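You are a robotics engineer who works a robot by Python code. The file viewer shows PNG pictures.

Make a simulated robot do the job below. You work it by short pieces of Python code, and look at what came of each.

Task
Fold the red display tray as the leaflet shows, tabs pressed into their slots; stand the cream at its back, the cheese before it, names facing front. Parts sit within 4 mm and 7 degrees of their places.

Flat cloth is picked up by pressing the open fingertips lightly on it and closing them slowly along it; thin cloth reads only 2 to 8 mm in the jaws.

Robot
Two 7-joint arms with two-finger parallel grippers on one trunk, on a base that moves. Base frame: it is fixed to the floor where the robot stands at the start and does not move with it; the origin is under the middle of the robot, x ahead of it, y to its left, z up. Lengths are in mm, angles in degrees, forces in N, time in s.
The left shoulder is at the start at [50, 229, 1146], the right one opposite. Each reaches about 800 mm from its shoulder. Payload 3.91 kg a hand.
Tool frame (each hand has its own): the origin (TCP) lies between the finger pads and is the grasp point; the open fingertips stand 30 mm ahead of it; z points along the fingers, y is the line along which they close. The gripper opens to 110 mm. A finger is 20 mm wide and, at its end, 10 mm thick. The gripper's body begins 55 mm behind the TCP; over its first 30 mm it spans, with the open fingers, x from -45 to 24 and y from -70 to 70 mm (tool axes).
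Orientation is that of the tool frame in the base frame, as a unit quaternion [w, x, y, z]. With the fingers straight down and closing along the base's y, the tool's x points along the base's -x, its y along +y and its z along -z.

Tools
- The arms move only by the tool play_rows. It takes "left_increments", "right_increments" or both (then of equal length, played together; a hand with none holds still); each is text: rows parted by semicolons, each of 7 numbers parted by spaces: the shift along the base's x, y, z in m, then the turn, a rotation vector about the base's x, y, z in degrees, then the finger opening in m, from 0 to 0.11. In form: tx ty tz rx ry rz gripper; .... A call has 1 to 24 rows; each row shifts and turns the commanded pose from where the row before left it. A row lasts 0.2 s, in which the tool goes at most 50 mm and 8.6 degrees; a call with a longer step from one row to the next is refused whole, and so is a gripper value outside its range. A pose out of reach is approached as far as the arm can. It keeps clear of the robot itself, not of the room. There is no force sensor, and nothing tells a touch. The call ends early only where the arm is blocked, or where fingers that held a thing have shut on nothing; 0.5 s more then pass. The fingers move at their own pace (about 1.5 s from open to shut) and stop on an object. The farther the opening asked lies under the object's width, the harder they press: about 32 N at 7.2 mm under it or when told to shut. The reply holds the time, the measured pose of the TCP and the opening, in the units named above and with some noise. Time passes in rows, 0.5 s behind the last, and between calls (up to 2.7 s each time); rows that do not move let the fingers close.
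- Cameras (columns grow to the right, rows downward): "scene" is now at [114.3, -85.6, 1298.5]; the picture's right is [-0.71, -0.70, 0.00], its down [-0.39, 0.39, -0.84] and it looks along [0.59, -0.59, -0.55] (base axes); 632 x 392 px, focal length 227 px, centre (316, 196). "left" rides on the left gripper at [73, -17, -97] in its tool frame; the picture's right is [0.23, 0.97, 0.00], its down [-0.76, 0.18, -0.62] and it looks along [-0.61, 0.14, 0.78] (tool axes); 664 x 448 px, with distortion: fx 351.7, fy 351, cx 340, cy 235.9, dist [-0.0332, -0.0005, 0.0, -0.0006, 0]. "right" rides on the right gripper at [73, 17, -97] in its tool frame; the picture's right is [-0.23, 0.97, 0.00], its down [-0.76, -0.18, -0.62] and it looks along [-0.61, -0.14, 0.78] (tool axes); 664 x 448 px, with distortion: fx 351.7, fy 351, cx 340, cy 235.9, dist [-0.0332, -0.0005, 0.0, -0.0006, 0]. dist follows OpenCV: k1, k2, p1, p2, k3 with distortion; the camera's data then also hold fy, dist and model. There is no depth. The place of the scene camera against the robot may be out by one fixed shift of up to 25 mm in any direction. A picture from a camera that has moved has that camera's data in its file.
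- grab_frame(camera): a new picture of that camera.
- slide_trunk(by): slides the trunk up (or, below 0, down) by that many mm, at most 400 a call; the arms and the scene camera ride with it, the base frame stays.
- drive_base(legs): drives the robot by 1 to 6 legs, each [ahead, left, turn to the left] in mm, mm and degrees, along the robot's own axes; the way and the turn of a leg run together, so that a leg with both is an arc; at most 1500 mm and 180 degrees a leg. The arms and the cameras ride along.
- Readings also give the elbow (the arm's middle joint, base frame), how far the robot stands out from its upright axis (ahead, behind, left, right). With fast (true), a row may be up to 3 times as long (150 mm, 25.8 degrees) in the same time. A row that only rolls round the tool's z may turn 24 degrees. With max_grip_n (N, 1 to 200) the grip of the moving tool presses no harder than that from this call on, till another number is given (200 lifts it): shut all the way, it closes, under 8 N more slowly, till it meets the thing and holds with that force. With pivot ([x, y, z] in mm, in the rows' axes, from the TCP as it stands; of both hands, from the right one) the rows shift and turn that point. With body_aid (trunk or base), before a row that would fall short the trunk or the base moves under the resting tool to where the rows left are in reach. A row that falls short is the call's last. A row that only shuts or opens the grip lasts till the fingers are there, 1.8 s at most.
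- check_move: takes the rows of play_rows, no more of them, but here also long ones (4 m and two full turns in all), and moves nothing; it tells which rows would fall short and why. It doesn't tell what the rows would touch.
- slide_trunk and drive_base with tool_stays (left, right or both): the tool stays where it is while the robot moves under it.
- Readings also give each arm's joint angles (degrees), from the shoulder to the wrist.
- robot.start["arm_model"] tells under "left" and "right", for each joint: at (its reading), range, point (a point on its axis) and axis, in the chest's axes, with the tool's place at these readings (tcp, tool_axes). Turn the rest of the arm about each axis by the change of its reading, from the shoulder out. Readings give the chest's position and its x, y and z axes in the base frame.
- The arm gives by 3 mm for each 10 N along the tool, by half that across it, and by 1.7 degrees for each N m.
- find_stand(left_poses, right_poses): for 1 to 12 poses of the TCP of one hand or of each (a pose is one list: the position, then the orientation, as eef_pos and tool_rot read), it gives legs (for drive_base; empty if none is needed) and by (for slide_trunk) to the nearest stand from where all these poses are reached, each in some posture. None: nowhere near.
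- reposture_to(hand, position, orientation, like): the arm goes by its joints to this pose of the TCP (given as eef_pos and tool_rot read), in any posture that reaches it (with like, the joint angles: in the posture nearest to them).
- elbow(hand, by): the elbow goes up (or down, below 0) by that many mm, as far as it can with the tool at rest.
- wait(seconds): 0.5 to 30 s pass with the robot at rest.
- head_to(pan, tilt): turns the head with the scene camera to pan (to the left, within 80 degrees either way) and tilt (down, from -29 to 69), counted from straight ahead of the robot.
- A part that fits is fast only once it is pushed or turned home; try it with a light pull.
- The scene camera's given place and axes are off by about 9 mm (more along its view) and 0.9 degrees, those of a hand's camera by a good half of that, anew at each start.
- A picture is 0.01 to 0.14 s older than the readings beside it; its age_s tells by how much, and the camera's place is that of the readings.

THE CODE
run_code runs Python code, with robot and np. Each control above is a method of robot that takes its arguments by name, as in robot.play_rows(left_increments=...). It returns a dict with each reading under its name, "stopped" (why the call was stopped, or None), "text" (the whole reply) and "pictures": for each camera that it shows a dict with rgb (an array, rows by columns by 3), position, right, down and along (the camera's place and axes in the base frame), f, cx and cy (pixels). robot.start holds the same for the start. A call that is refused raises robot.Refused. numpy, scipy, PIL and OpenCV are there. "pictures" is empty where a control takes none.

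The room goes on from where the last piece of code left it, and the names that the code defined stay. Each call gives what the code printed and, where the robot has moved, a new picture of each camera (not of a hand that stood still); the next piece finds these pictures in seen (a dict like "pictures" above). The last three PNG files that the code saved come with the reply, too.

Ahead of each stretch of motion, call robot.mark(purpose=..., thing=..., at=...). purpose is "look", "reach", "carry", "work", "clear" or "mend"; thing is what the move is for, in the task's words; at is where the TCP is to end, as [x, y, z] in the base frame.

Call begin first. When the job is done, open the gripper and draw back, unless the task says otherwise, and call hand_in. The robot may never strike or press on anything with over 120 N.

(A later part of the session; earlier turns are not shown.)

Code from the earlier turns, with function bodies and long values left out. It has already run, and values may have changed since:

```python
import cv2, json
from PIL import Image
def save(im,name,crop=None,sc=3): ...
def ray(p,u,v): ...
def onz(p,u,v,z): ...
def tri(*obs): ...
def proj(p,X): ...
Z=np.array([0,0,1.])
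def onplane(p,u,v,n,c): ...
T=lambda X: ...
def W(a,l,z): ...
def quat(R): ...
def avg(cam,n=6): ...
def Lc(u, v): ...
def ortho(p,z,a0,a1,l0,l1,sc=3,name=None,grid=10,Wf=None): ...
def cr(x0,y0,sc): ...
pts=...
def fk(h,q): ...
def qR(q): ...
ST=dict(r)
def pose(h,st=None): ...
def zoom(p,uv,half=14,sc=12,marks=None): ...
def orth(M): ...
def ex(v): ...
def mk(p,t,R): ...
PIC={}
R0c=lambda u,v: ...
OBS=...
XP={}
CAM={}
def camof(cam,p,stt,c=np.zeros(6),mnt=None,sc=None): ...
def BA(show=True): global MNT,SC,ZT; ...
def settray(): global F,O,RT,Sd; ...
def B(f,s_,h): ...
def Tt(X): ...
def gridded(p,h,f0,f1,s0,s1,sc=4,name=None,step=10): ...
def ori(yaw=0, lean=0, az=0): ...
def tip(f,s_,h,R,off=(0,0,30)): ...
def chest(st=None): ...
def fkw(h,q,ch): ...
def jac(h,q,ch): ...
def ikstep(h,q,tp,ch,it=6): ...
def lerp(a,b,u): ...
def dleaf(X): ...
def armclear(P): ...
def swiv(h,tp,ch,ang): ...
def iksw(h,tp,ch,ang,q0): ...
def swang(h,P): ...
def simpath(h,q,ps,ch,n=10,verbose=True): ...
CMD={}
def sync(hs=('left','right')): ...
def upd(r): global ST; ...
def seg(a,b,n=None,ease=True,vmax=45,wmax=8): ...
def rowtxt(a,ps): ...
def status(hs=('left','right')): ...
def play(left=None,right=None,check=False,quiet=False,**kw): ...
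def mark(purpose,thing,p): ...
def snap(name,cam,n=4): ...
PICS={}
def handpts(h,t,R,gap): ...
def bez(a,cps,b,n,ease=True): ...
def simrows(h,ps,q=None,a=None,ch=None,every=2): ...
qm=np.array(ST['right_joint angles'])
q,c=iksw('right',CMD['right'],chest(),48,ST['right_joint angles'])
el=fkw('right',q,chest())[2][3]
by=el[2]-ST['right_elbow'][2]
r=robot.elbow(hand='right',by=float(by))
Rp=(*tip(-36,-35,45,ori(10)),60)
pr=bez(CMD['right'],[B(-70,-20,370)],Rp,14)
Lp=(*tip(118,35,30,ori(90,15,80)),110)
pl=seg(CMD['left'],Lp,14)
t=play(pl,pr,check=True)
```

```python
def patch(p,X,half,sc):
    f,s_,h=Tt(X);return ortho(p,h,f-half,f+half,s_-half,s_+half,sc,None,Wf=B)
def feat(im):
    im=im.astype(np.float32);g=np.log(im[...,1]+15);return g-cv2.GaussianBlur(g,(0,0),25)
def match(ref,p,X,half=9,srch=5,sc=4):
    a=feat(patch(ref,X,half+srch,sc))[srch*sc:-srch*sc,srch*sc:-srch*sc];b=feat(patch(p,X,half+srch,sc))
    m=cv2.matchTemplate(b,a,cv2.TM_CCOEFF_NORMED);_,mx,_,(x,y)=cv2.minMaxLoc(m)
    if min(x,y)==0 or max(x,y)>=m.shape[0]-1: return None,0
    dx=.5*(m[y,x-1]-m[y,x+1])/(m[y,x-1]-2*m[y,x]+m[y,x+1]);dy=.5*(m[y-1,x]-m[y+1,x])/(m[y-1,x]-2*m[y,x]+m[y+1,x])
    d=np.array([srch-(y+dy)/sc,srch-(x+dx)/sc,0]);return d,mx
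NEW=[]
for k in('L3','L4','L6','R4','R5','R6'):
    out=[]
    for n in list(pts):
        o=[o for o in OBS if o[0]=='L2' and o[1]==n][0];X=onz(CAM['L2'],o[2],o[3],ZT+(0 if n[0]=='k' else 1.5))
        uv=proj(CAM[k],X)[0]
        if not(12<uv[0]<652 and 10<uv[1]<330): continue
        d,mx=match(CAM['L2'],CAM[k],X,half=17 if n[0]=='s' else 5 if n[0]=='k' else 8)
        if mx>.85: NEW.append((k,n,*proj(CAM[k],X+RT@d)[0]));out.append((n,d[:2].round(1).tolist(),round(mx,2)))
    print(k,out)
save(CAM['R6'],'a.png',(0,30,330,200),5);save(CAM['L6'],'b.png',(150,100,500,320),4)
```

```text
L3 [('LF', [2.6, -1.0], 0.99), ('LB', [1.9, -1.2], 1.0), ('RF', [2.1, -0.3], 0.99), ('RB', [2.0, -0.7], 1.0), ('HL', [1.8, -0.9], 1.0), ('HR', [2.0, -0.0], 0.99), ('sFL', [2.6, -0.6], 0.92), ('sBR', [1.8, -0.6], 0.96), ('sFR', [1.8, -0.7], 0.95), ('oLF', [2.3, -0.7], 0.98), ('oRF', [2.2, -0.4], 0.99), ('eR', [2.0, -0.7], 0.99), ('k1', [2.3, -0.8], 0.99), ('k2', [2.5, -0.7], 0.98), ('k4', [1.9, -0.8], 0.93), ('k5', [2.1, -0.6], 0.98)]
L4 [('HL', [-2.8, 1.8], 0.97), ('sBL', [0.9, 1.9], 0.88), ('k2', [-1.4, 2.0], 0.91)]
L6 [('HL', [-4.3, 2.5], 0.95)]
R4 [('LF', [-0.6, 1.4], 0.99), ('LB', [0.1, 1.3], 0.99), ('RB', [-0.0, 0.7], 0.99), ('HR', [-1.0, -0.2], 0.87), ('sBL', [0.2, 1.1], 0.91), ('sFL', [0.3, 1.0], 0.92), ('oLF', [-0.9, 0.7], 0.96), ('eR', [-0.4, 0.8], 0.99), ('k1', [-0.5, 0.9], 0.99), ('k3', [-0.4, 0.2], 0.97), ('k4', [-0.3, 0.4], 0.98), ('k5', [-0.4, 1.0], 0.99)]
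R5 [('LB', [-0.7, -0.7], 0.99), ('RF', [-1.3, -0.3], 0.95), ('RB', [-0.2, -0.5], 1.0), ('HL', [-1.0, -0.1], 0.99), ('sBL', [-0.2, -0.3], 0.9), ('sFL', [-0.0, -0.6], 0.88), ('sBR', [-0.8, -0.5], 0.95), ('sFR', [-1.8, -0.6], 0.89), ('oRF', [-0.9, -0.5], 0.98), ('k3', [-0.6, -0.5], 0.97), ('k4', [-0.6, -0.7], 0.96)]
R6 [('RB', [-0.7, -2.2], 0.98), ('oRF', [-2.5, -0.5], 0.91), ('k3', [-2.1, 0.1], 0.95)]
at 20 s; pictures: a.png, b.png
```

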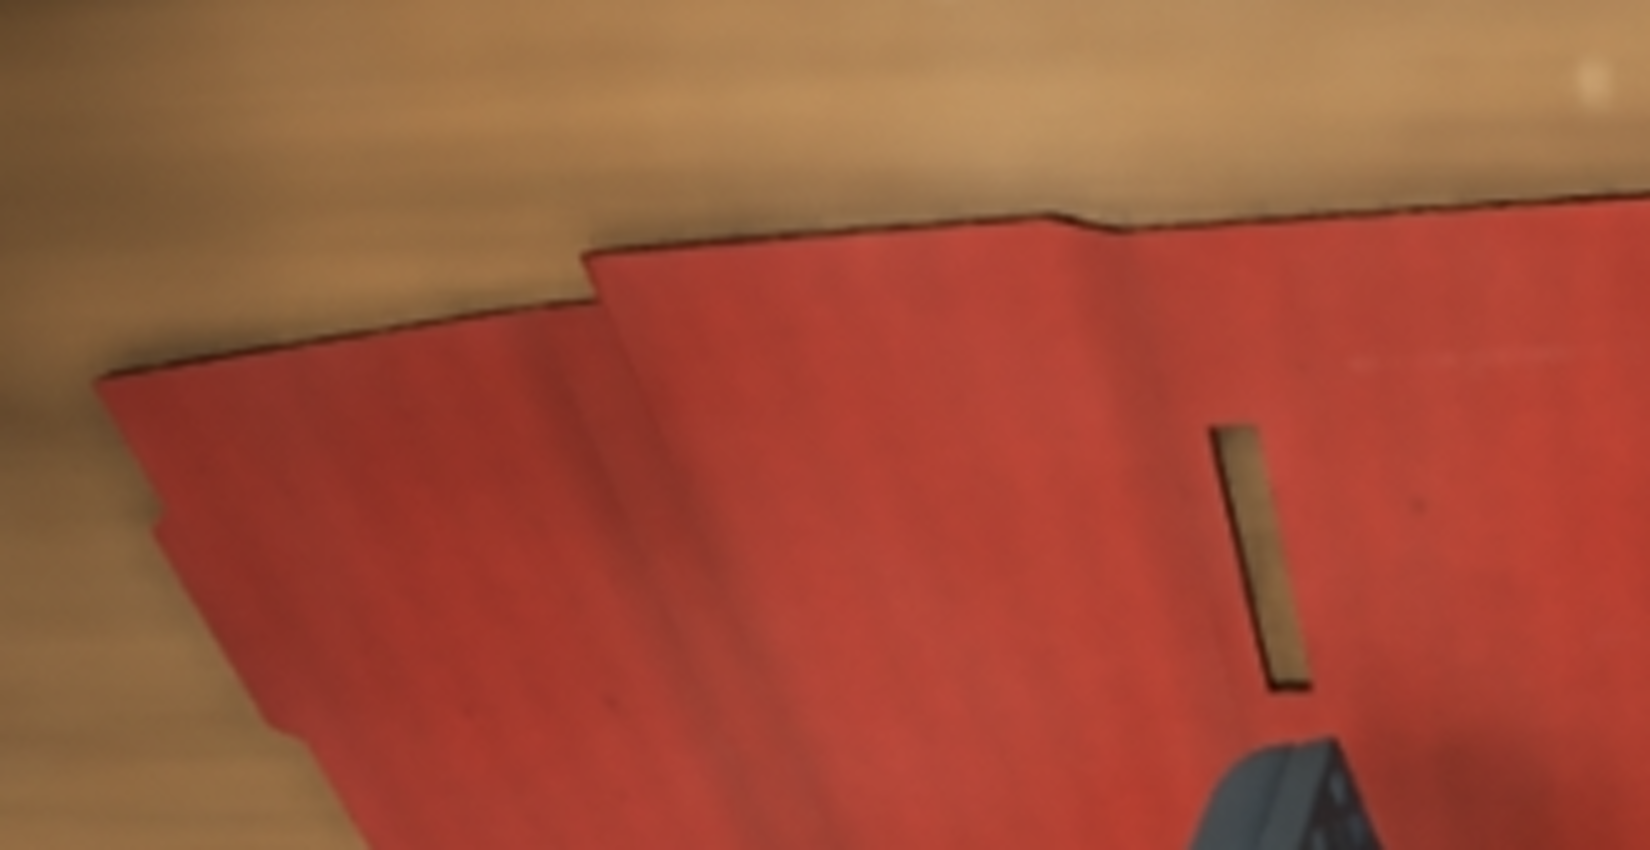

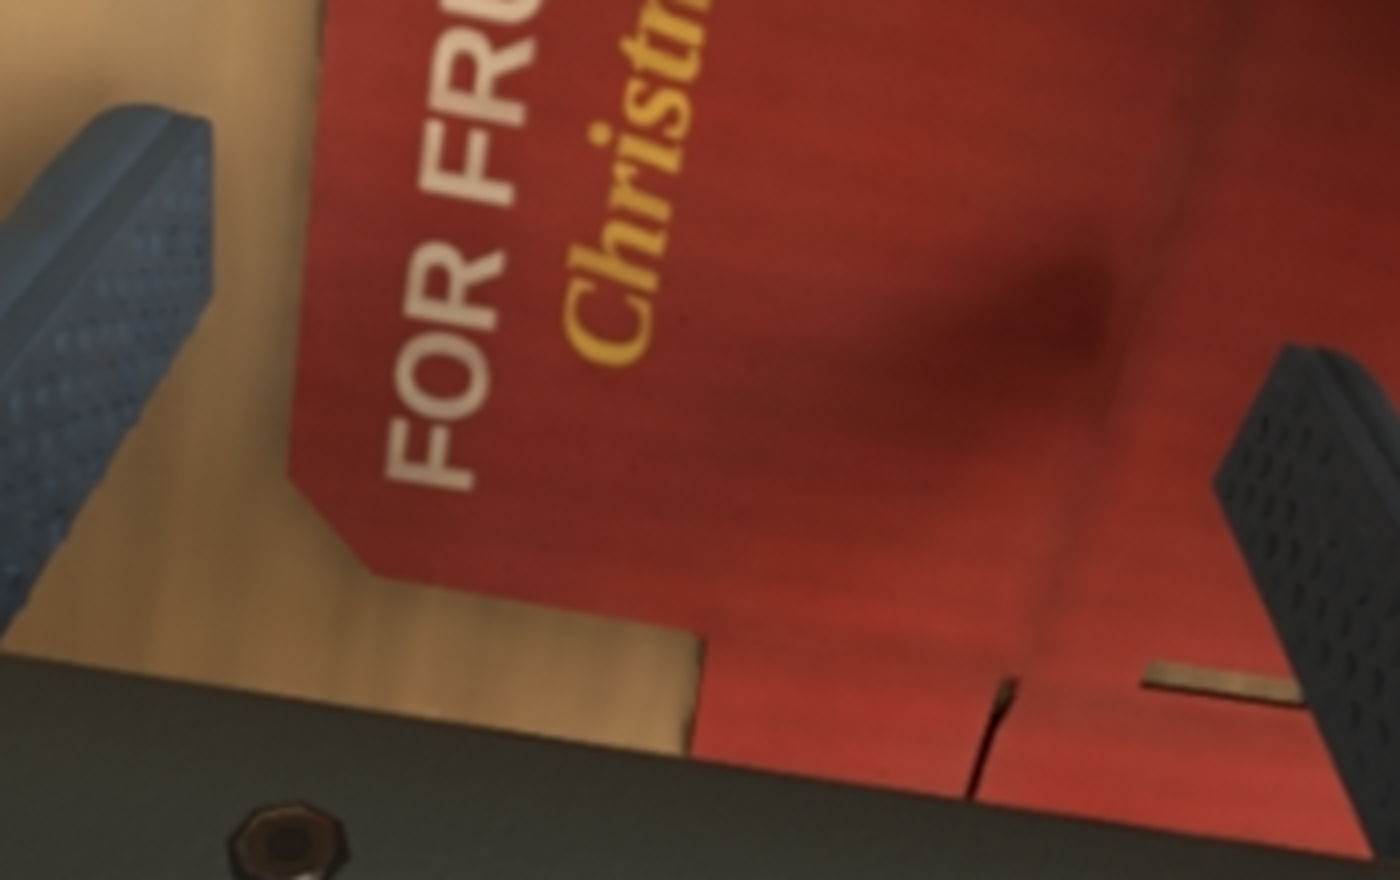

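```python
extra={'tF':(67,154),'tR':(42,154),'tU':(8,154),'tS':(-20,154),'tD':(-65,154),'tC':(45,134),'tm':(10,134),'tff':(-27,133),'eLn':(85.5,113),'eRn':(-85.5,113),'HL2':(83,159),'e2L':(123,110),
'sBLb':(82.4,49),'sBLf':(82.4,22),'sFLb':(82.4,-22),'sFLf':(82.4,-49),'sBRb':(-82.4,49),'sBRf':(-82.4,22),'sFRb':(-82.4,-22),'sFRf':(-82.4,-49)}
NEW2=[]
for n,(s_,f_) in extra.items():
    X=B(f_,s_,1.5);out=[];ob=[]
    for k in('L3','L4','L6','R4','R5','R6'):
        uv=proj(CAM[k],X)[0]
        if not(12<uv[0]<652 and 14<uv[1]<330): continue
        d,mx=match(CAM['L2'],CAM[k],X,half=7,srch=7)
        if mx>.8: ob.append((k,n,*proj(CAM[k],X+RT@d)[0]));out.append((k,d[:2].round(1).tolist(),round(mx,2)))
    print(n,out)
    if len(ob)>=2: NEW2+=ob+[('L2',n,*proj(CAM['L2'],X)[0])]
OBS0=list(OBS)
OBS=OBS0+NEW+NEW2
for k in('L3','L4','L6','R4','R5','R6'): PIC[k]=PICS[k]
OBS+=[('R4','lfTL',422.5,187.5),('R5','lfTL',344.5,149)]
BA(False);settray()
for k in XP: print(k,Tt(XP[k]),end='; ')
print(O);status()
```

```text
tF [('L3', [1.8, -0.9], 0.98), ('L4', [-3.7, 1.2], 0.86), ('L6', [-5.4, 1.8], 0.81), ('R4', [-1.0, 1.6], 0.81), ('R5', [-1.1, -0.5], 0.96)]
tR [('L3', [2.0, -0.8], 0.97), ('L4', [-3.8, 1.4], 0.87), ('L6', [-5.3, 1.6], 0.83), ('R5', [-0.9, -0.2], 0.97)]
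tU [('L3', [1.8, -0.8], 0.98), ('L4', [-4.0, 1.4], 0.87), ('L6', [-5.5, 1.3], 0.82), ('R5', [-0.8, -0.2], 0.97)]
tS [('L3', [1.9, -0.7], 0.99), ('L4', [-3.8, 1.4], 0.83), ('R5', [-0.7, -0.2], 0.98)]
tD [('L3', [2.0, -0.7], 0.99)]
tC [('L3', [2.0, -0.7], 0.99), ('L4', [-3.7, 1.3], 0.87), ('L6', [-5.5, 1.6], 0.83), ('R5', [-1.0, -0.3], 0.97)]
tm [('L3', [2.0, -0.8], 0.98), ('L4', [-3.7, 1.4], 0.87), ('R5', [-0.7, -0.3], 0.96)]
tff [('L3', [2.1, -0.7], 0.97), ('L4', [-3.8, 1.5], 0.85), ('R5', [-0.7, -0.0], 0.96)]
eLn [('L3', [1.6, -1.0], 0.99), ('L4', [-1.8, 1.5], 0.98), ('L6', [-3.2, 2.3], 0.96), ('R4', [-0.1, 1.0], 0.99), ('R5', [-1.0, -0.5], 0.98)]
eRn [('L3', [2.0, -0.6], 0.99), ('R4', [-0.1, 1.2], 0.97)]
HL2 [('L3', [1.9, -1.2], 0.99), ('L4', [-2.6, 1.3], 0.98), ('L6', [-4.2, 2.3], 0.96), ('R4', [-0.4, 1.0], 0.99)]
e2L [('L3', [1.8, -0.5], 1.0), ('L4', [-1.5, 0.3], 0.99), ('R4', [-0.2, 1.4], 1.0), ('R5', [-0.8, -0.3], 0.99)]
sBLb [('R4', [0.2, 1.5], 0.85)]
sBLf [('L3', [0.3, -0.7], 0.94), ('L4', [-0.2, 1.9], 0.81), ('R4', [-1.1, 1.1], 0.96), ('R5', [-2.0, -0.3], 0.95)]
sFLb [('L3', [3.0, -0.8], 0.94), ('R4', [0.5, 0.9], 0.93), ('R5', [0.0, -0.4], 0.91)]
sFLf [('L3', [2.2, -0.6], 0.95), ('R4', [-0.6, 1.1], 0.9), ('R5', [-0.9, -0.6], 0.9)]
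sBRb [('L3', [2.3, -0.5], 0.96), ('R5', [-0.8, -0.7], 0.92)]
sBRf [('L3', [2.0, -0.8], 0.99), ('R5', [0.1, -0.6], 0.99)]
sFRb [('L3', [2.1, -0.7], 0.98), ('R5', [-2.2, -0.5], 0.95)]
sFRf [('L3', [1.9, -1.0], 0.97), ('R5', [5.5, -0.9], 0.94)]
cost 79.01218991453521 621 271 ZT 837.18 +- 0.79
[-2.76, 0.09, -2.36, 0.15, 0.36, 0.43, -3.75, -4.2, 4.26, 0.01, 0.21, -0.07, 3.29, -3.01, -3.65, -0.65, 0.36, -0.22, 6.66, 6.16, -6.96]
L2 [0.17, -0.17, 0.07, 0.02, -0.04, -0.04] 0.19 0.86 sFRf
R2 [0.07, -0.05, 0.01, -0.02, -0.02, 0.02] 0.06 0.06 lfBR
S2 [-0.12, 0.54, -0.12, 0.05, 0.08, 0.02] 0.3 0.93 yFLb
R0 [-0.81, -0.44, -0.16, 0.02, 0.04, -0.08] 0.36 0.58 yFRb
S0 [-0.53, -0.07, 0.38, -0.12, -0.01, -0.1] 0.34 0.73 sBL
S1 [1.86, -0.94, -0.32, 0.05, -0.07, -0.03] 0.26 0.65 HL
L3 [-0.46, 0.11, 0.26, 0.09, 0.1, 0.0] 0.2 0.87 sBLf
L4 [-0.64, 0.1, 0.38, 0.07, -0.01, 0.05] 0.3 1.18 e2L
L6 [0.32, -0.56, -0.3, -0.05, -0.0, -0.0] 0.21 0.4 eLn
R4 [0.22, -0.15, -0.0, -0.03, 0.03, -0.01] 0.23 0.81 HR
R5 [-0.24, 0.28, -0.23, 0.02, -0.02, -0.02] 0.22 1.25 sFRf
R6 [0.37, 0.03, -0.07, 0.02, -0.01, 0.08] 0.15 0.2 oRF
[ 1.  -0.6  0.5  1.4 -0.4 -0.6 -1.8  1. ]
[-0.8 -1.4  0.6  1.4  0.3 -0.8 -0.3  1. ]
HL [168.2  72.6   2.2]; HR [168.4 -70.7   3.7]; LB [ 58.9 189.6   1.9]; LF [-62.4 189.    0.9]; RB [  61.1 -188.9    2.8]; RF [ -60.2 -189.7    2.5]; bdBL [-109.5   46.8    8.5]; bdFL [-278.5   52.7    8.9]; bdFR [-285.9 -124.8   10.3]; cBL [-146.5   20.1   67.9]; cBR [-146.3  -21.2   68.1]; cFL [-249.8   22.1   68.1]; cFLb [-250.1   21.4   12.4]; cFR [-250.5  -19.6   66.8]; cFRb [-250.9  -18.6   11.7]; eL [ 94.8 147.7   1.7]; eR [  97.1 -147.     2. ]; k1 [-96.4 122.6  -0.1]; k2 [-101.   -12.8    0.2]; k3 [-86.4 -99.1  -0.1]; k4 [-75.5 -46.7   0. ]; k5 [ 178.  -115.6   -0. ]; lfBL [-286.3 -155.5    4. ];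 lfBR [-307.  -573.5    7.2]; lfTL [-135.3 -160.7  266.6]; oLF [-69.4 136.8  -0.6]; oRF [ -67.9 -138.3    2.1]; sBL [35.8 83.   0.4]; sBR [ 35.3 -82.    1.1]; sFL [-35.8  81.9   1.2]; sFR [-35.3 -82.9   1. ]; tBL [300.4 221.1  -0. ]; tFL [-296.1  244.1   -0. ]; yBL [-142.5  -81.    44.5]; yBR [-159.3 -121.8   45.1]; yFL [-243.9  -39.6   44.7]; yFLb [-244.4  -41.2   10.9]; yFR [-260.4  -81.1   44.4]; yFRb [-260.4  -81.1   11.4]; HL2 [156.6  83.1   2.6]; e2L [108.5 123.1   1.1]; eLn [111.8  86.    1.3]; eRn [111.7 -84.7   3. ]; sBLf [21.3 83.2 -0.9]; sBRb [ 50.1 -82.1  -0.9]; sBRf [ 20.8 -82.4   5.3]; sFLb [-22.4  81.6   2.2]; sFLf [-49.6  82.    1. ]; sFRb [-19.6 -82.5  -7.1]; sFRf [-54.3 -83.2  31.2]; tC [130.9  44.7   4.1]; tF [150.5  66.7   3.7]; tR [150.7  41.9   4.2]; tS [151.2 -19.3   3.9]; tU [150.8   8.3   4.4]; tff [130.5 -26.3   4. ]; tm [131.3  10.2   4. ]; [ 725.2 -544.8  837.2]
left tip [117.5  34.4  31.3] err [-2.3 -0.4  2.4] [ 0.1  0.1 -0.1] gap 110.0 q [  82.3    8.1 -106.3   44.2  -68.4   65.8  -56.1] sw 77 clr 309
right tip [-33.9 -36.8  43.3] err [-0.  -0.8 -0.6] [-0.3  0.  -0.3] gap 59.5 q [ 102.9    9.  -128.6   91.1  -75.1   54.4 -120. ] sw 54 clr 48
t 20.3 chest [-476.3   17.7  377.4] stopped None
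at 20 s; pictures: none, as the robot has not moved
```

```python
def settray():
    global O,F,Sd,RT
    O=np.mean([XP[k] for k in('LB','LF','RB','RF')],0);O[2]=ZT
    Sd=XP['LB']+XP['LF']-XP['RB']-XP['RF'];Sd[2]=0;Sd/=np.linalg.norm(Sd);F=np.cross(Sd,Z);RT=np.stack([F,Sd,Z],1)
settray()
p=camof(*PICS['S6'][:3]);im=cv2.resize(p['rgb'],None,fx=4,fy=4,interpolation=cv2.INTER_CUBIC)
P=fkw('right',ST['right_joint angles'],chest())[2]
for u in np.linspace(0,1,9):
    c=P[3]+(P[5]-P[3])*u;n=np.cross(P[5]-P[3],c-p['position']);n/=np.linalg.norm(n)
    for k in(-48,0,48):
        uv=(proj(p,c+k*n)[0]+.5)*4;cv2.circle(im,(int(uv[0]),int(uv[1])),3,(255,255,0),-1)
    print(u,dleaf(c))
for h in('left','right'):
    for uv in (proj(p,handpts(h,*pose(h),ST[h+'_finger_gap']))+.5)*4: cv2.circle(im,(int(uv[0]),int(uv[1])),2,(0,255,0),-1)
Image.fromarray(im[100:1200,550:1900]).save('a.png')
gridded(CAM['L6'],4,50,190,-30,110,7,'b.png');print(Tt(XP['HL']),Tt(XP['HR']));status()
```

```text
0.0 [167.2]
0.125 [146.6]
0.25 [127.4]
0.375 [110.2]
0.5 [97.4]
0.625 [97.4]
0.75 [110.9]
0.875 [134.]
1.0 [162.6]
[169.3  71.6   2.2] [168.6 -71.7   3.7]
left tip [118.4  33.7  31.3] err [-2.3 -0.4  2.4] [ 0.1  0.1 -0.1] gap 110.0 q [  82.3    8.1 -106.3   44.2  -68.4   65.8  -56.1] sw 77 clr 309
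right tip [-33.5 -36.5  43.3] err [-0.  -0.8 -0.6] [-0.3  0.  -0.3] gap 59.5 q [ 102.9    9.  -128.6   91.1  -75.1   54.4 -120. ] sw 54 clr 48
t 20.3 chest [-475.5   20.5  377.4] stopped None
at 20 s; pictures: a.png, b.png
```

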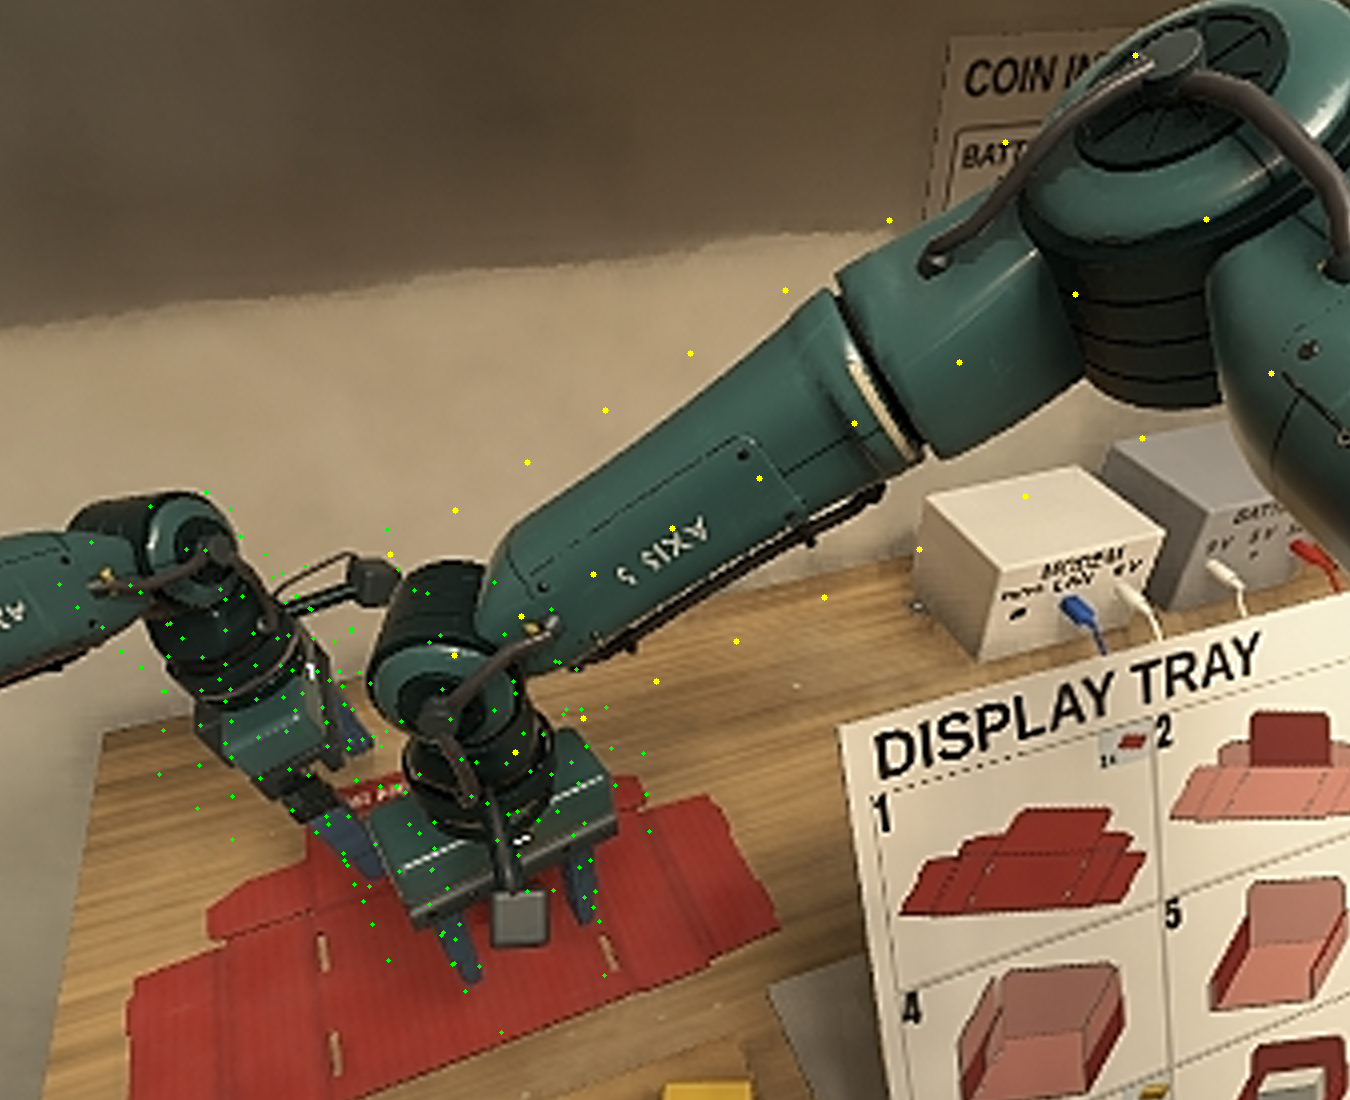

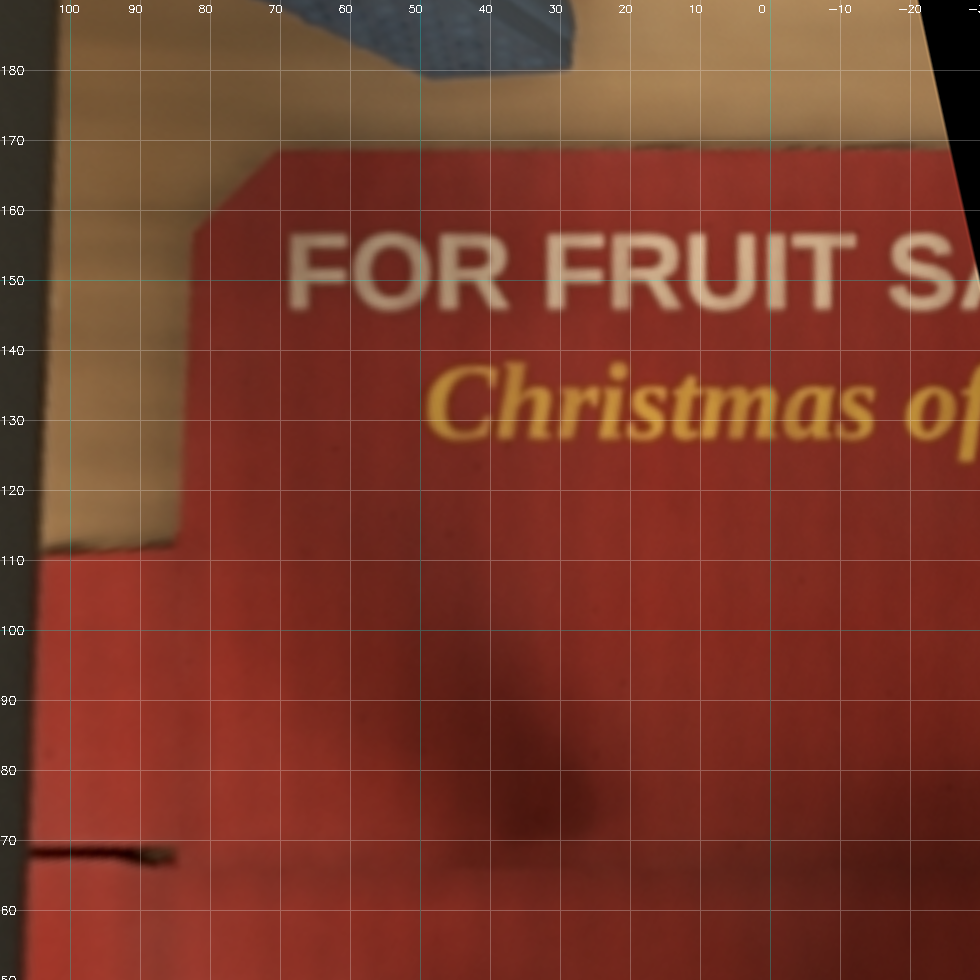

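```python
def armclear(P):
    u=np.linspace(0,1,40)[:,None]
    return min(dleaf(P[1]+(P[3]-P[1])*u).min()-62,dleaf(P[3]+(P[5]-P[3])*u).min()-36)
RL=ori(90,15,80);PC=(-10,-55,30)
Rh=(*tip(-38,-38,-1,ori(2)),60);Rh0=(*tip(-38,-38,6,ori(2)),60)
Lc0=(*tip(175,50,1.5,RL,PC),110)
pr=seg(CMD['right'],Rh0,4)+seg(Rh0,Rh,3);pl=seg(CMD['left'],Lc0,7)
t=play(pl,pr,check=True);print(t)
if t.startswith('every row'):
    mark("reach","red display tray",Rh);play(pl,pr)
def pt(h,off): t,R=pose(h);return Tt(t+R@np.array(off,float))
print(pt('left',PC),pt('left',(-10,65,30)))
```

```text
every row is in reach
left tip [117.7  41.1   7.9] err [-2.4  0.4  1.4] [ 0.1 -0.  -0.1] gap 110.0 q [  79.6    7.8 -106.5   41.8  -68.7   64.2  -58.4] sw 77 clr 326
right tip [-37.4 -38.4   6. ] err [ 0.6 -0.4  7. ] [ 0.  -0.1  0.1] gap 59.4 q [  96.6    9.1 -128.4   89.2  -81.3   53.  -110.1] sw 57 clr 34
t 22.3 chest [-475.7   20.6  379.5] stopped None
[172.7  50.3   3. ] [52.8 51.3  8.3]
at 22 s; pictures: scene, right, left
```

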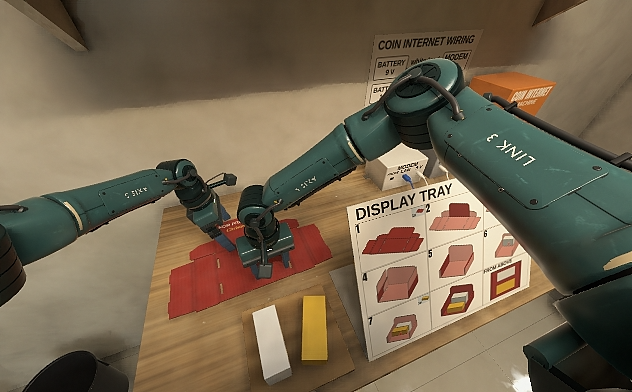

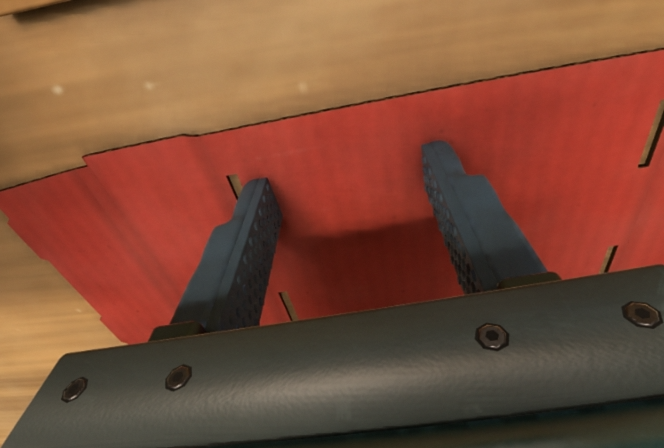

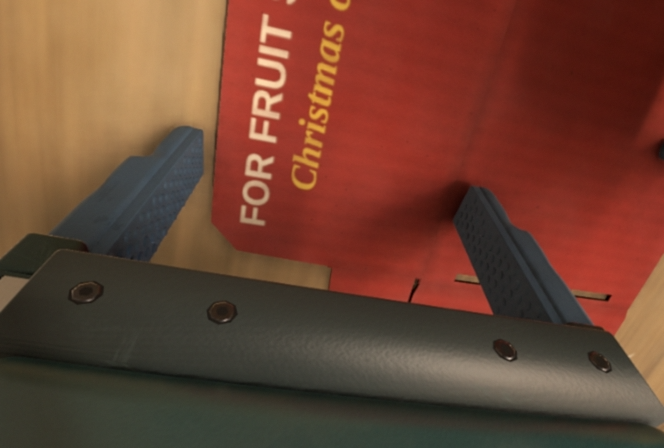

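```python
snap('L7','left');snap('R7','right');snap('S7','scene')
def addmatch(k,ref,names,thr=.85,half=7):
    out=[]
    for n in names:
        o=[o for o in OBS if o[0]==ref and o[1]==n]
        if not o: continue
        X=onz(CAM[ref],o[0][2],o[0][3],XP[n][2]);uv=proj(CAM[k],X)[0]
        if not(12<uv[0]<652 and 12<uv[1]<330): continue
        d,mx=match(CAM[ref],CAM[k],X,half=half,srch=6)
        if mx>thr: out.append((k,n,*proj(CAM[k],X+RT@d)[0]));print(k,n,d[:2],round(mx,2))
    return out
N7=addmatch('L7','L6',XP)+addmatch('R7','R6',XP)
a=gridded(CAM['R7'],2,-110,70,-200,100,4);b=gridded(CAM['R6'],2,-110,70,-200,100,4);Image.fromarray(np.vstack([a,b])).save('a.png')
save(CAM['L7'],'b.png',(130,100,530,260),4);save(CAM['R7'],'c.png',(190,120,510,280),5)
for k,h in(('R7','right'),('L7','left')):
    t,R=pose(h);print(R.T@(PICS[k][1]['position']-t))
```

```text
L7 HL [-0.3 -0. ] 0.98
L7 HL2 [-0.5 -0.1] 0.99
L7 eLn [-0.7  0. ] 0.98
L7 tC [-0.5 -0.1] 0.99
L7 tF [-0.5 -0.1] 0.99
L7 tR [-0.5 -0.1] 1.0
L7 tU [-0.5 -0. ] 1.0
R7 oRF [ 0.4 -1.8] 0.96
[ 74.   19.1 -96.1]
[ 73.8 -16.8 -98.4]
at 22 s; pictures: a.png, b.png, c.png
```

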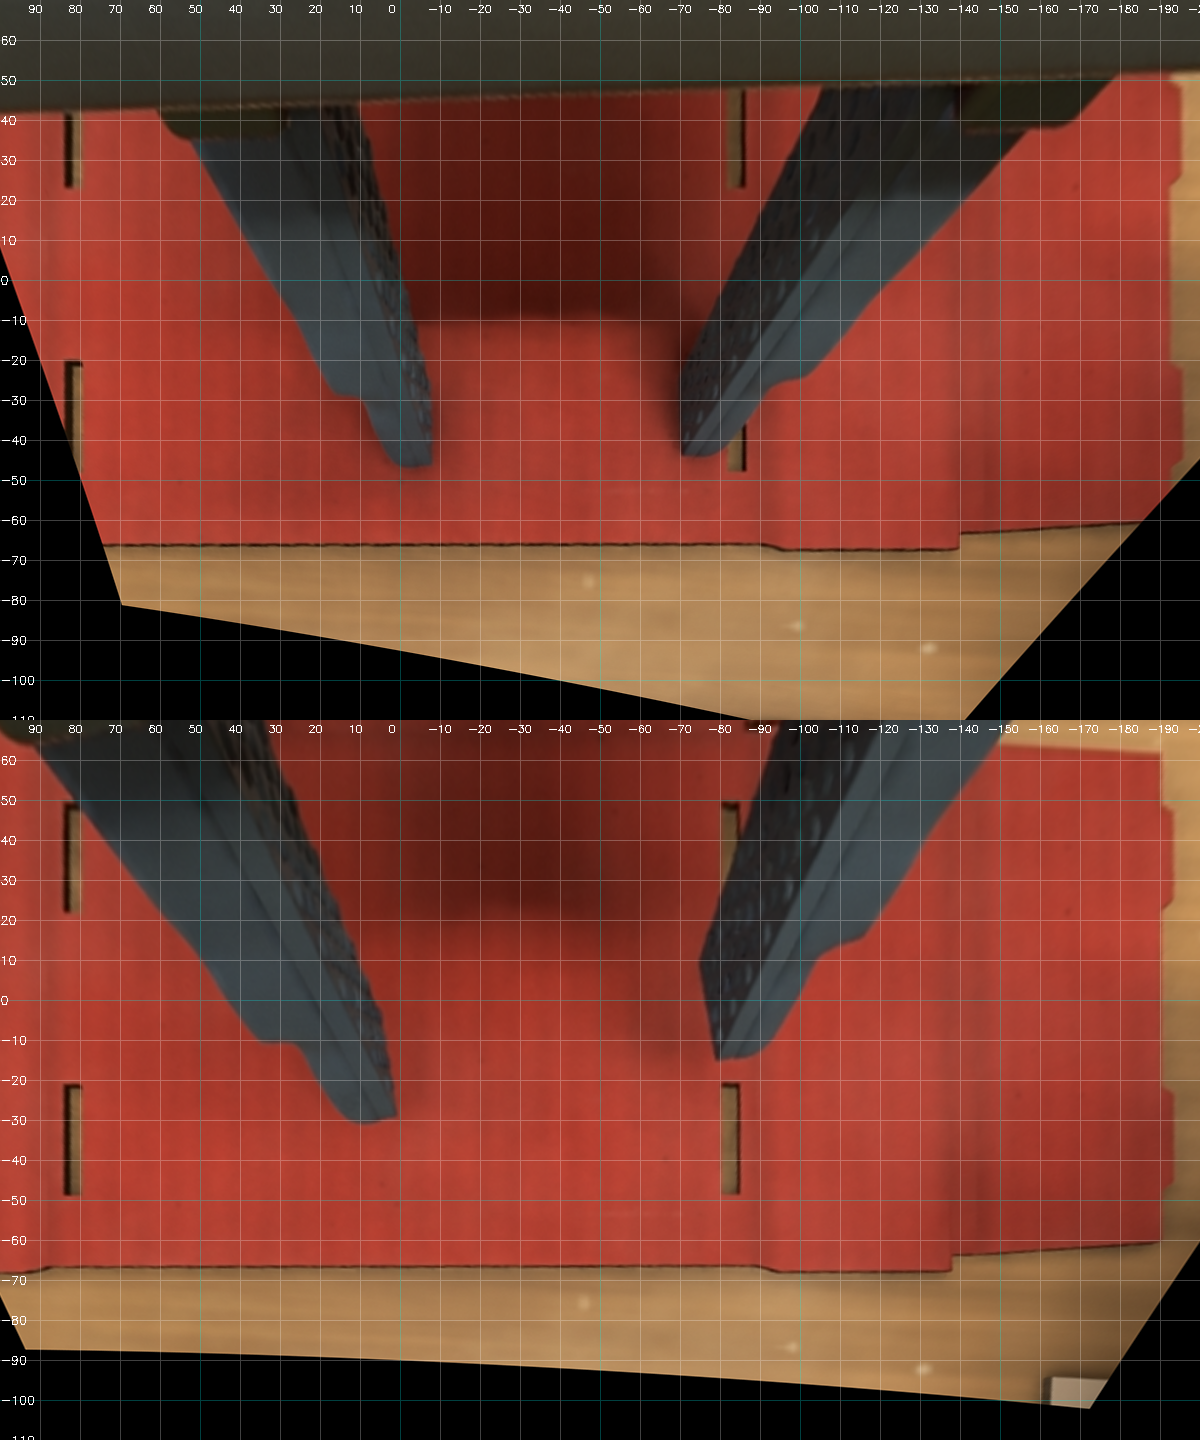

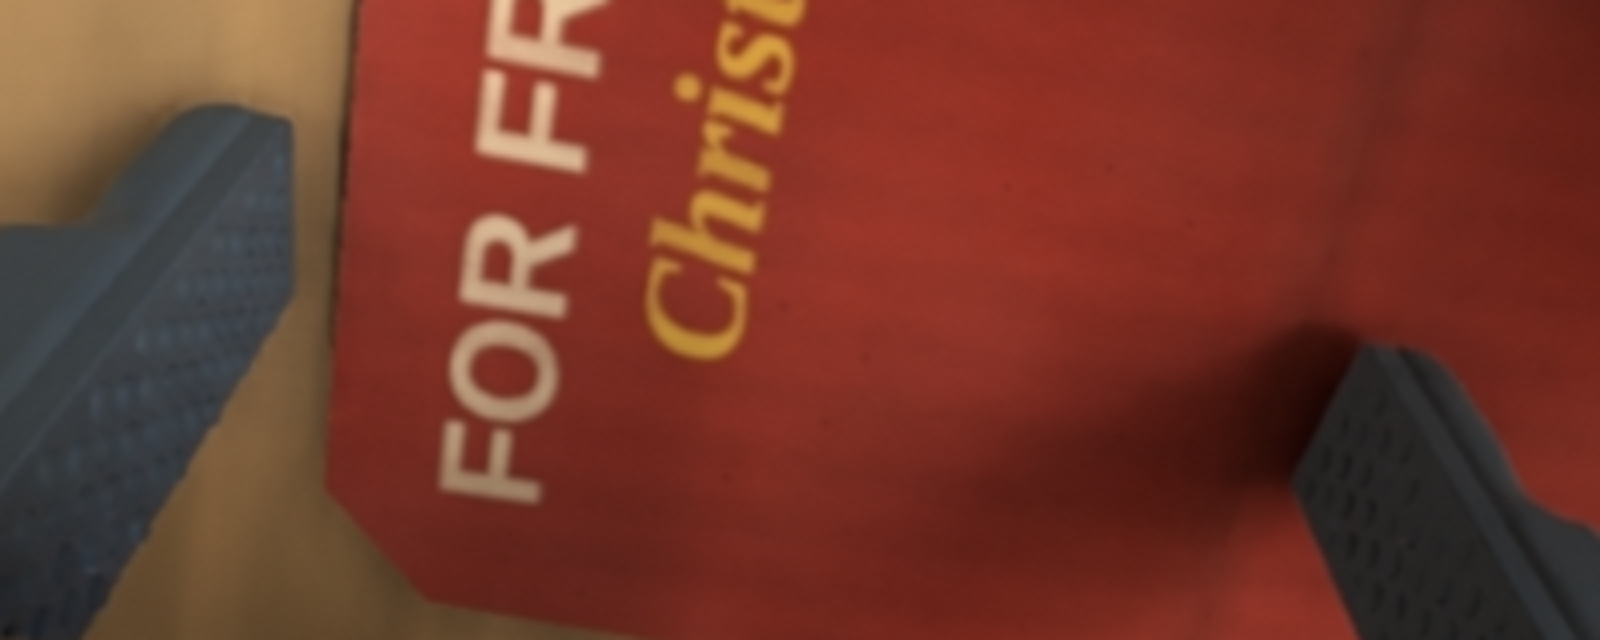

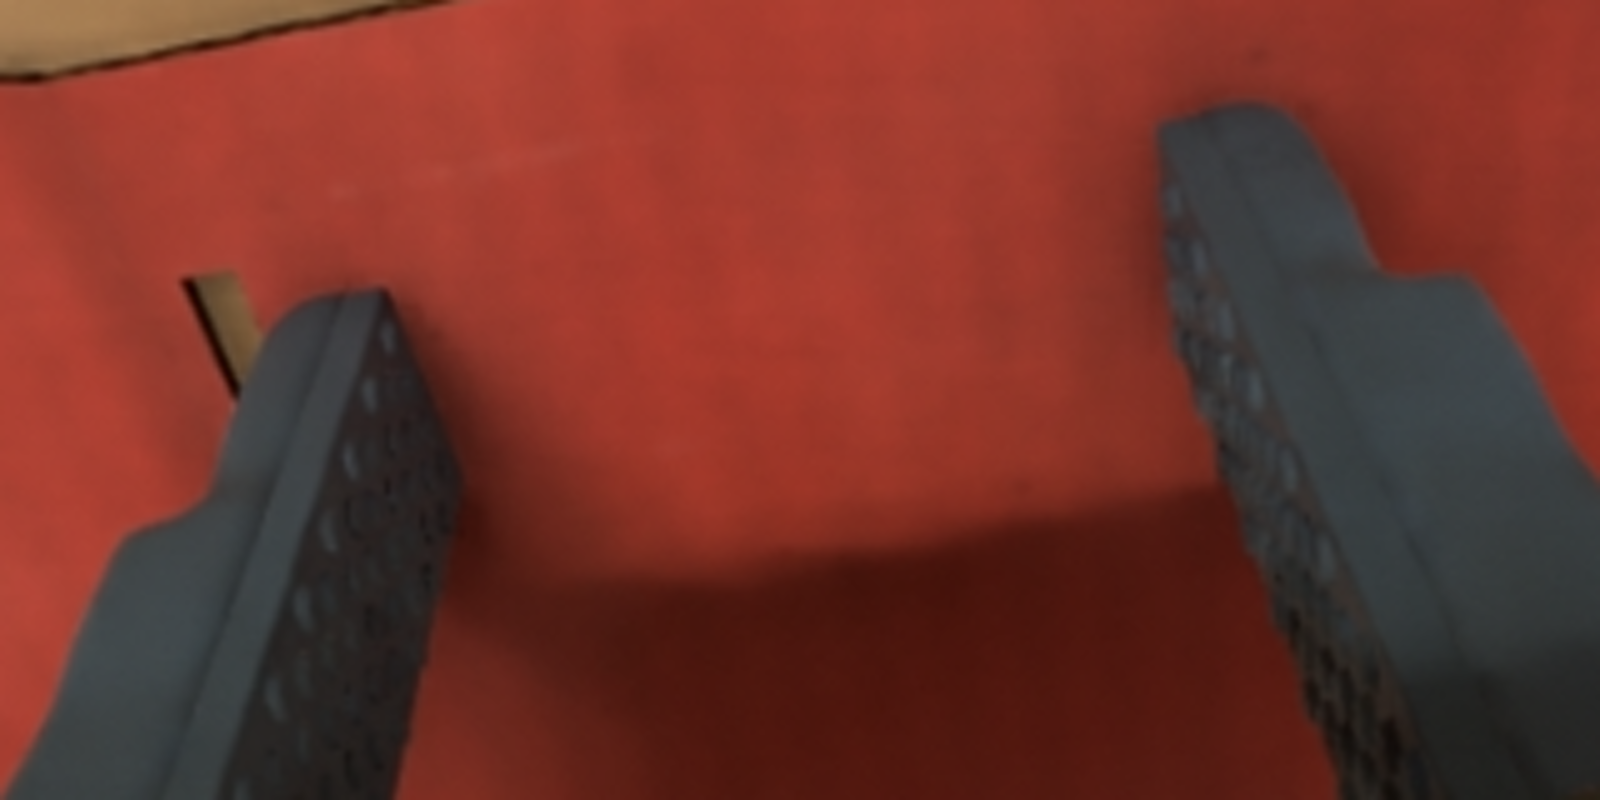

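```python
FP=np.array([[x,y,30.] for y in(-55.9,55.9) for x in(10,-10)])
TOBS=[('S2','left',FP[0],306.8,129.3),('S2','left',FP[1],301.7,123.3),('S2','left',FP[2],217,144.2)]
def g2uv(k,x,y,f1,s1,sc,h): return proj(CAM[k],B(f1-y/sc,s1-x/sc,h))[0]
man={'k4':((588,581),(584,583)),'k3':((796,626),(793,627)),'k6':((928,648),(924,649)),'q1':((82,361),(82,365)),'q2':((82,187),(81,192)),'q3':((728,470),(721,474)),'q4':((1183,378),(1174,379))}
for n,(a,b) in man.items():
    N7.append(('R7',n,*g2uv('R7',*a,70,100,4,2)))
    if n!='k3': N7.append(('R6',n,*g2uv('R6',*b,70,100,4,2)))
OBS=[o for o in OBS+N7 if o[1] not in('sFRb','sFRf','sBRf','sBLf')]
for k in('L7','R7'): PIC[k]=PICS[k]
ZPRI=[840.5,.6];BA(False);settray();print(O)
for k in('HL','HR','LB','LF','RB','RF','tF','tR','tU','tC','eLn','q1','q2','q3','q4','oRF'): print(k,Tt(XP[k]),end='; ')
status();print(pt('left',PC))
gridded(CAM['L7'],3.5,50,190,-30,110,7,'b.png');
```

```text
cost 74.148268314854 647 286 ZT 839.83 +- 0.5
[-1.6, -0.04, -4.19, 0.07, 0.33, 0.48, -2.71, -3.94, 2.65, -0.07, 0.19, -0.02, 2.89, -3.41, -5.07, -0.51, 0.38, -0.14, 6.3, 5.8, -7.79]
L2 [0.14, -0.14, 0.02, -0.01, -0.05, -0.08] 0.16 0.67 sBL
R2 [0.09, -0.03, -0.0, -0.01, -0.03, 0.02] 0.07 0.07 lfBR
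S2 [-0.43, 0.72, -0.03, 0.04, 0.06, 0.02] 0.3 0.94 yFLb
R0 [-0.48, -0.37, -0.35, 0.04, 0.03, -0.06] 0.36 0.61 yFRb
S0 [-0.04, -0.22, 0.25, -0.08, -0.01, -0.11] 0.34 0.74 sBL
S1 [2.5, -0.87, -0.47, 0.04, -0.05, -0.02] 0.26 0.58 yFL
L3 [-0.5, 0.12, 0.22, 0.07, 0.11, -0.02] 0.18 0.52 HR
L4 [-0.98, 0.18, 0.55, 0.08, 0.04, 0.05] 0.32 1.11 e2L
L6 [-0.1, -0.38, -0.25, -0.03, 0.02, 0.0] 0.16 0.35 eLn
R4 [0.14, -0.16, -0.05, -0.01, 0.03, -0.03] 0.23 0.82 HR
R5 [-0.41, 0.13, -0.14, 0.02, -0.01, -0.04] 0.18 0.52 sFR
R6 [0.54, -0.44, 0.33, 0.0, -0.02, 0.06] 0.22 0.41 q4
L7 [0.06, 0.14, -0.12, -0.01, 0.0, 0.01] 0.13 0.22 eLn
R7 [0.35, 0.35, -0.46, 0.0, -0.01, 0.04] 0.17 0.39 q4
[ 0.4 -0.3  0.   1.1 -0.5 -0.6 -1.6  0.5]
[-1.1 -1.1  0.1  1.2  0.6 -0.8  0.1  0.4]
[ 723.9 -544.7  839.8]
HL [169.6  71.7   1.9]; HR [168.4 -71.6   3.8]; LB [ 60.5 189.    1.9]; LF [-60.5 189.1   0.7]; RB [  60.6 -189.     2.7]; RF [ -60.6 -189.1    2.1]; tF [151.9  65.9   3.1]; tR [151.9  41.2   3.5]; tU [151.8   7.6   3.7]; tC [132.2  44.1   3.4]; eLn [113.2  85.5   0.8]; q1 [-21.7  78.8   2.5]; q2 [21.9 79.5  1.9]; q3 [-49.4 -79.4   4.6]; q4 [ -24.9 -193.4    1.7]; oRF [ -68.  -137.7    2. ]; left tip [118.3  41.6   5.3] err [-2.4  0.4  1.4] [ 0.1 -0.  -0.1] gap 110.0 q [  79.6    7.8 -106.5   41.8  -68.7   64.2  -58.4] sw 77 clr 325
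right tip [-36.8 -38.1   3.4] err [ 0.6 -0.4  7. ] [ 0.  -0.1  0.1] gap 59.4 q [  96.6    9.1 -128.4   89.2  -81.3   53.  -110.1] sw 57 clr 34
t 22.3 chest [-475.1   20.4  376.9] stopped None
[173.2  50.9   0.3]
at 22 s; pictures: b.png
```

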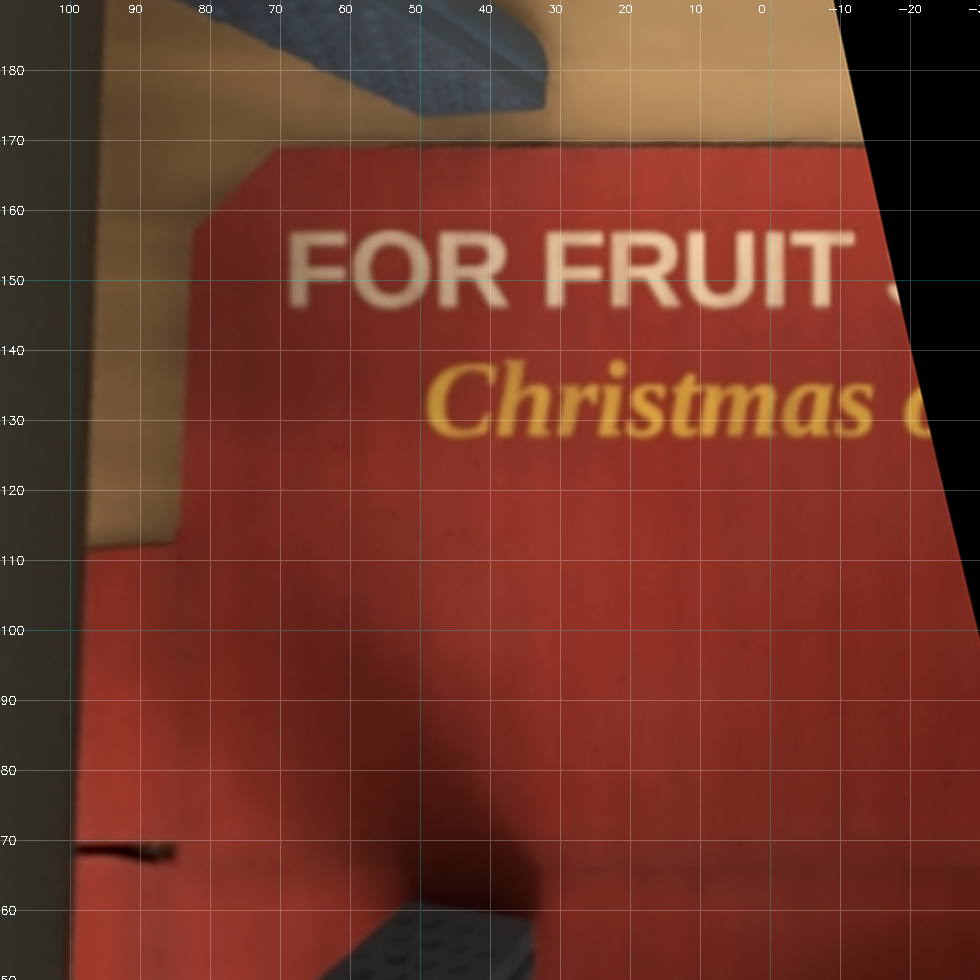

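```python
RL=CMD['left'][1]
def backarc(th,rad,off=(-2.4,1.9),gap=110):
    t=np.radians(th);return (*tip(66.5+rad*np.cos(t)-off[0],50.5,0.6+rad*np.sin(t)-off[1],RL,(-10,-gap/2,30)),gap)
pl=seg(CMD['left'],backarc(0,101.2),3)+[backarc(a,101.2) for a in(0.5,2,4,7,11,15,19,22)]
mark("work","back panel of the red display tray",pl[-1]);play(pl)
c=pt('left',PC);print(c,np.hypot(c[0]-66.5,c[2]-.6))
snap('L8','left');save(CAM['L8'],'b.png',(130,60,530,320),4)
```

```text
left tip [105.9  40.7  43.6] err [-2.  -0.4  1.9] [ 0.1 -0.  -0.1] gap 110.0 q [  84.7   12.7 -106.6   53.2  -69.6   65.   -51.8] sw 76 clr 324
t 25.5 chest [-475.1   20.4  376.9] stopped None
[160.8  50.   38.6] 101.6644301055109
at 26 s; pictures: scene, left, b.png
```

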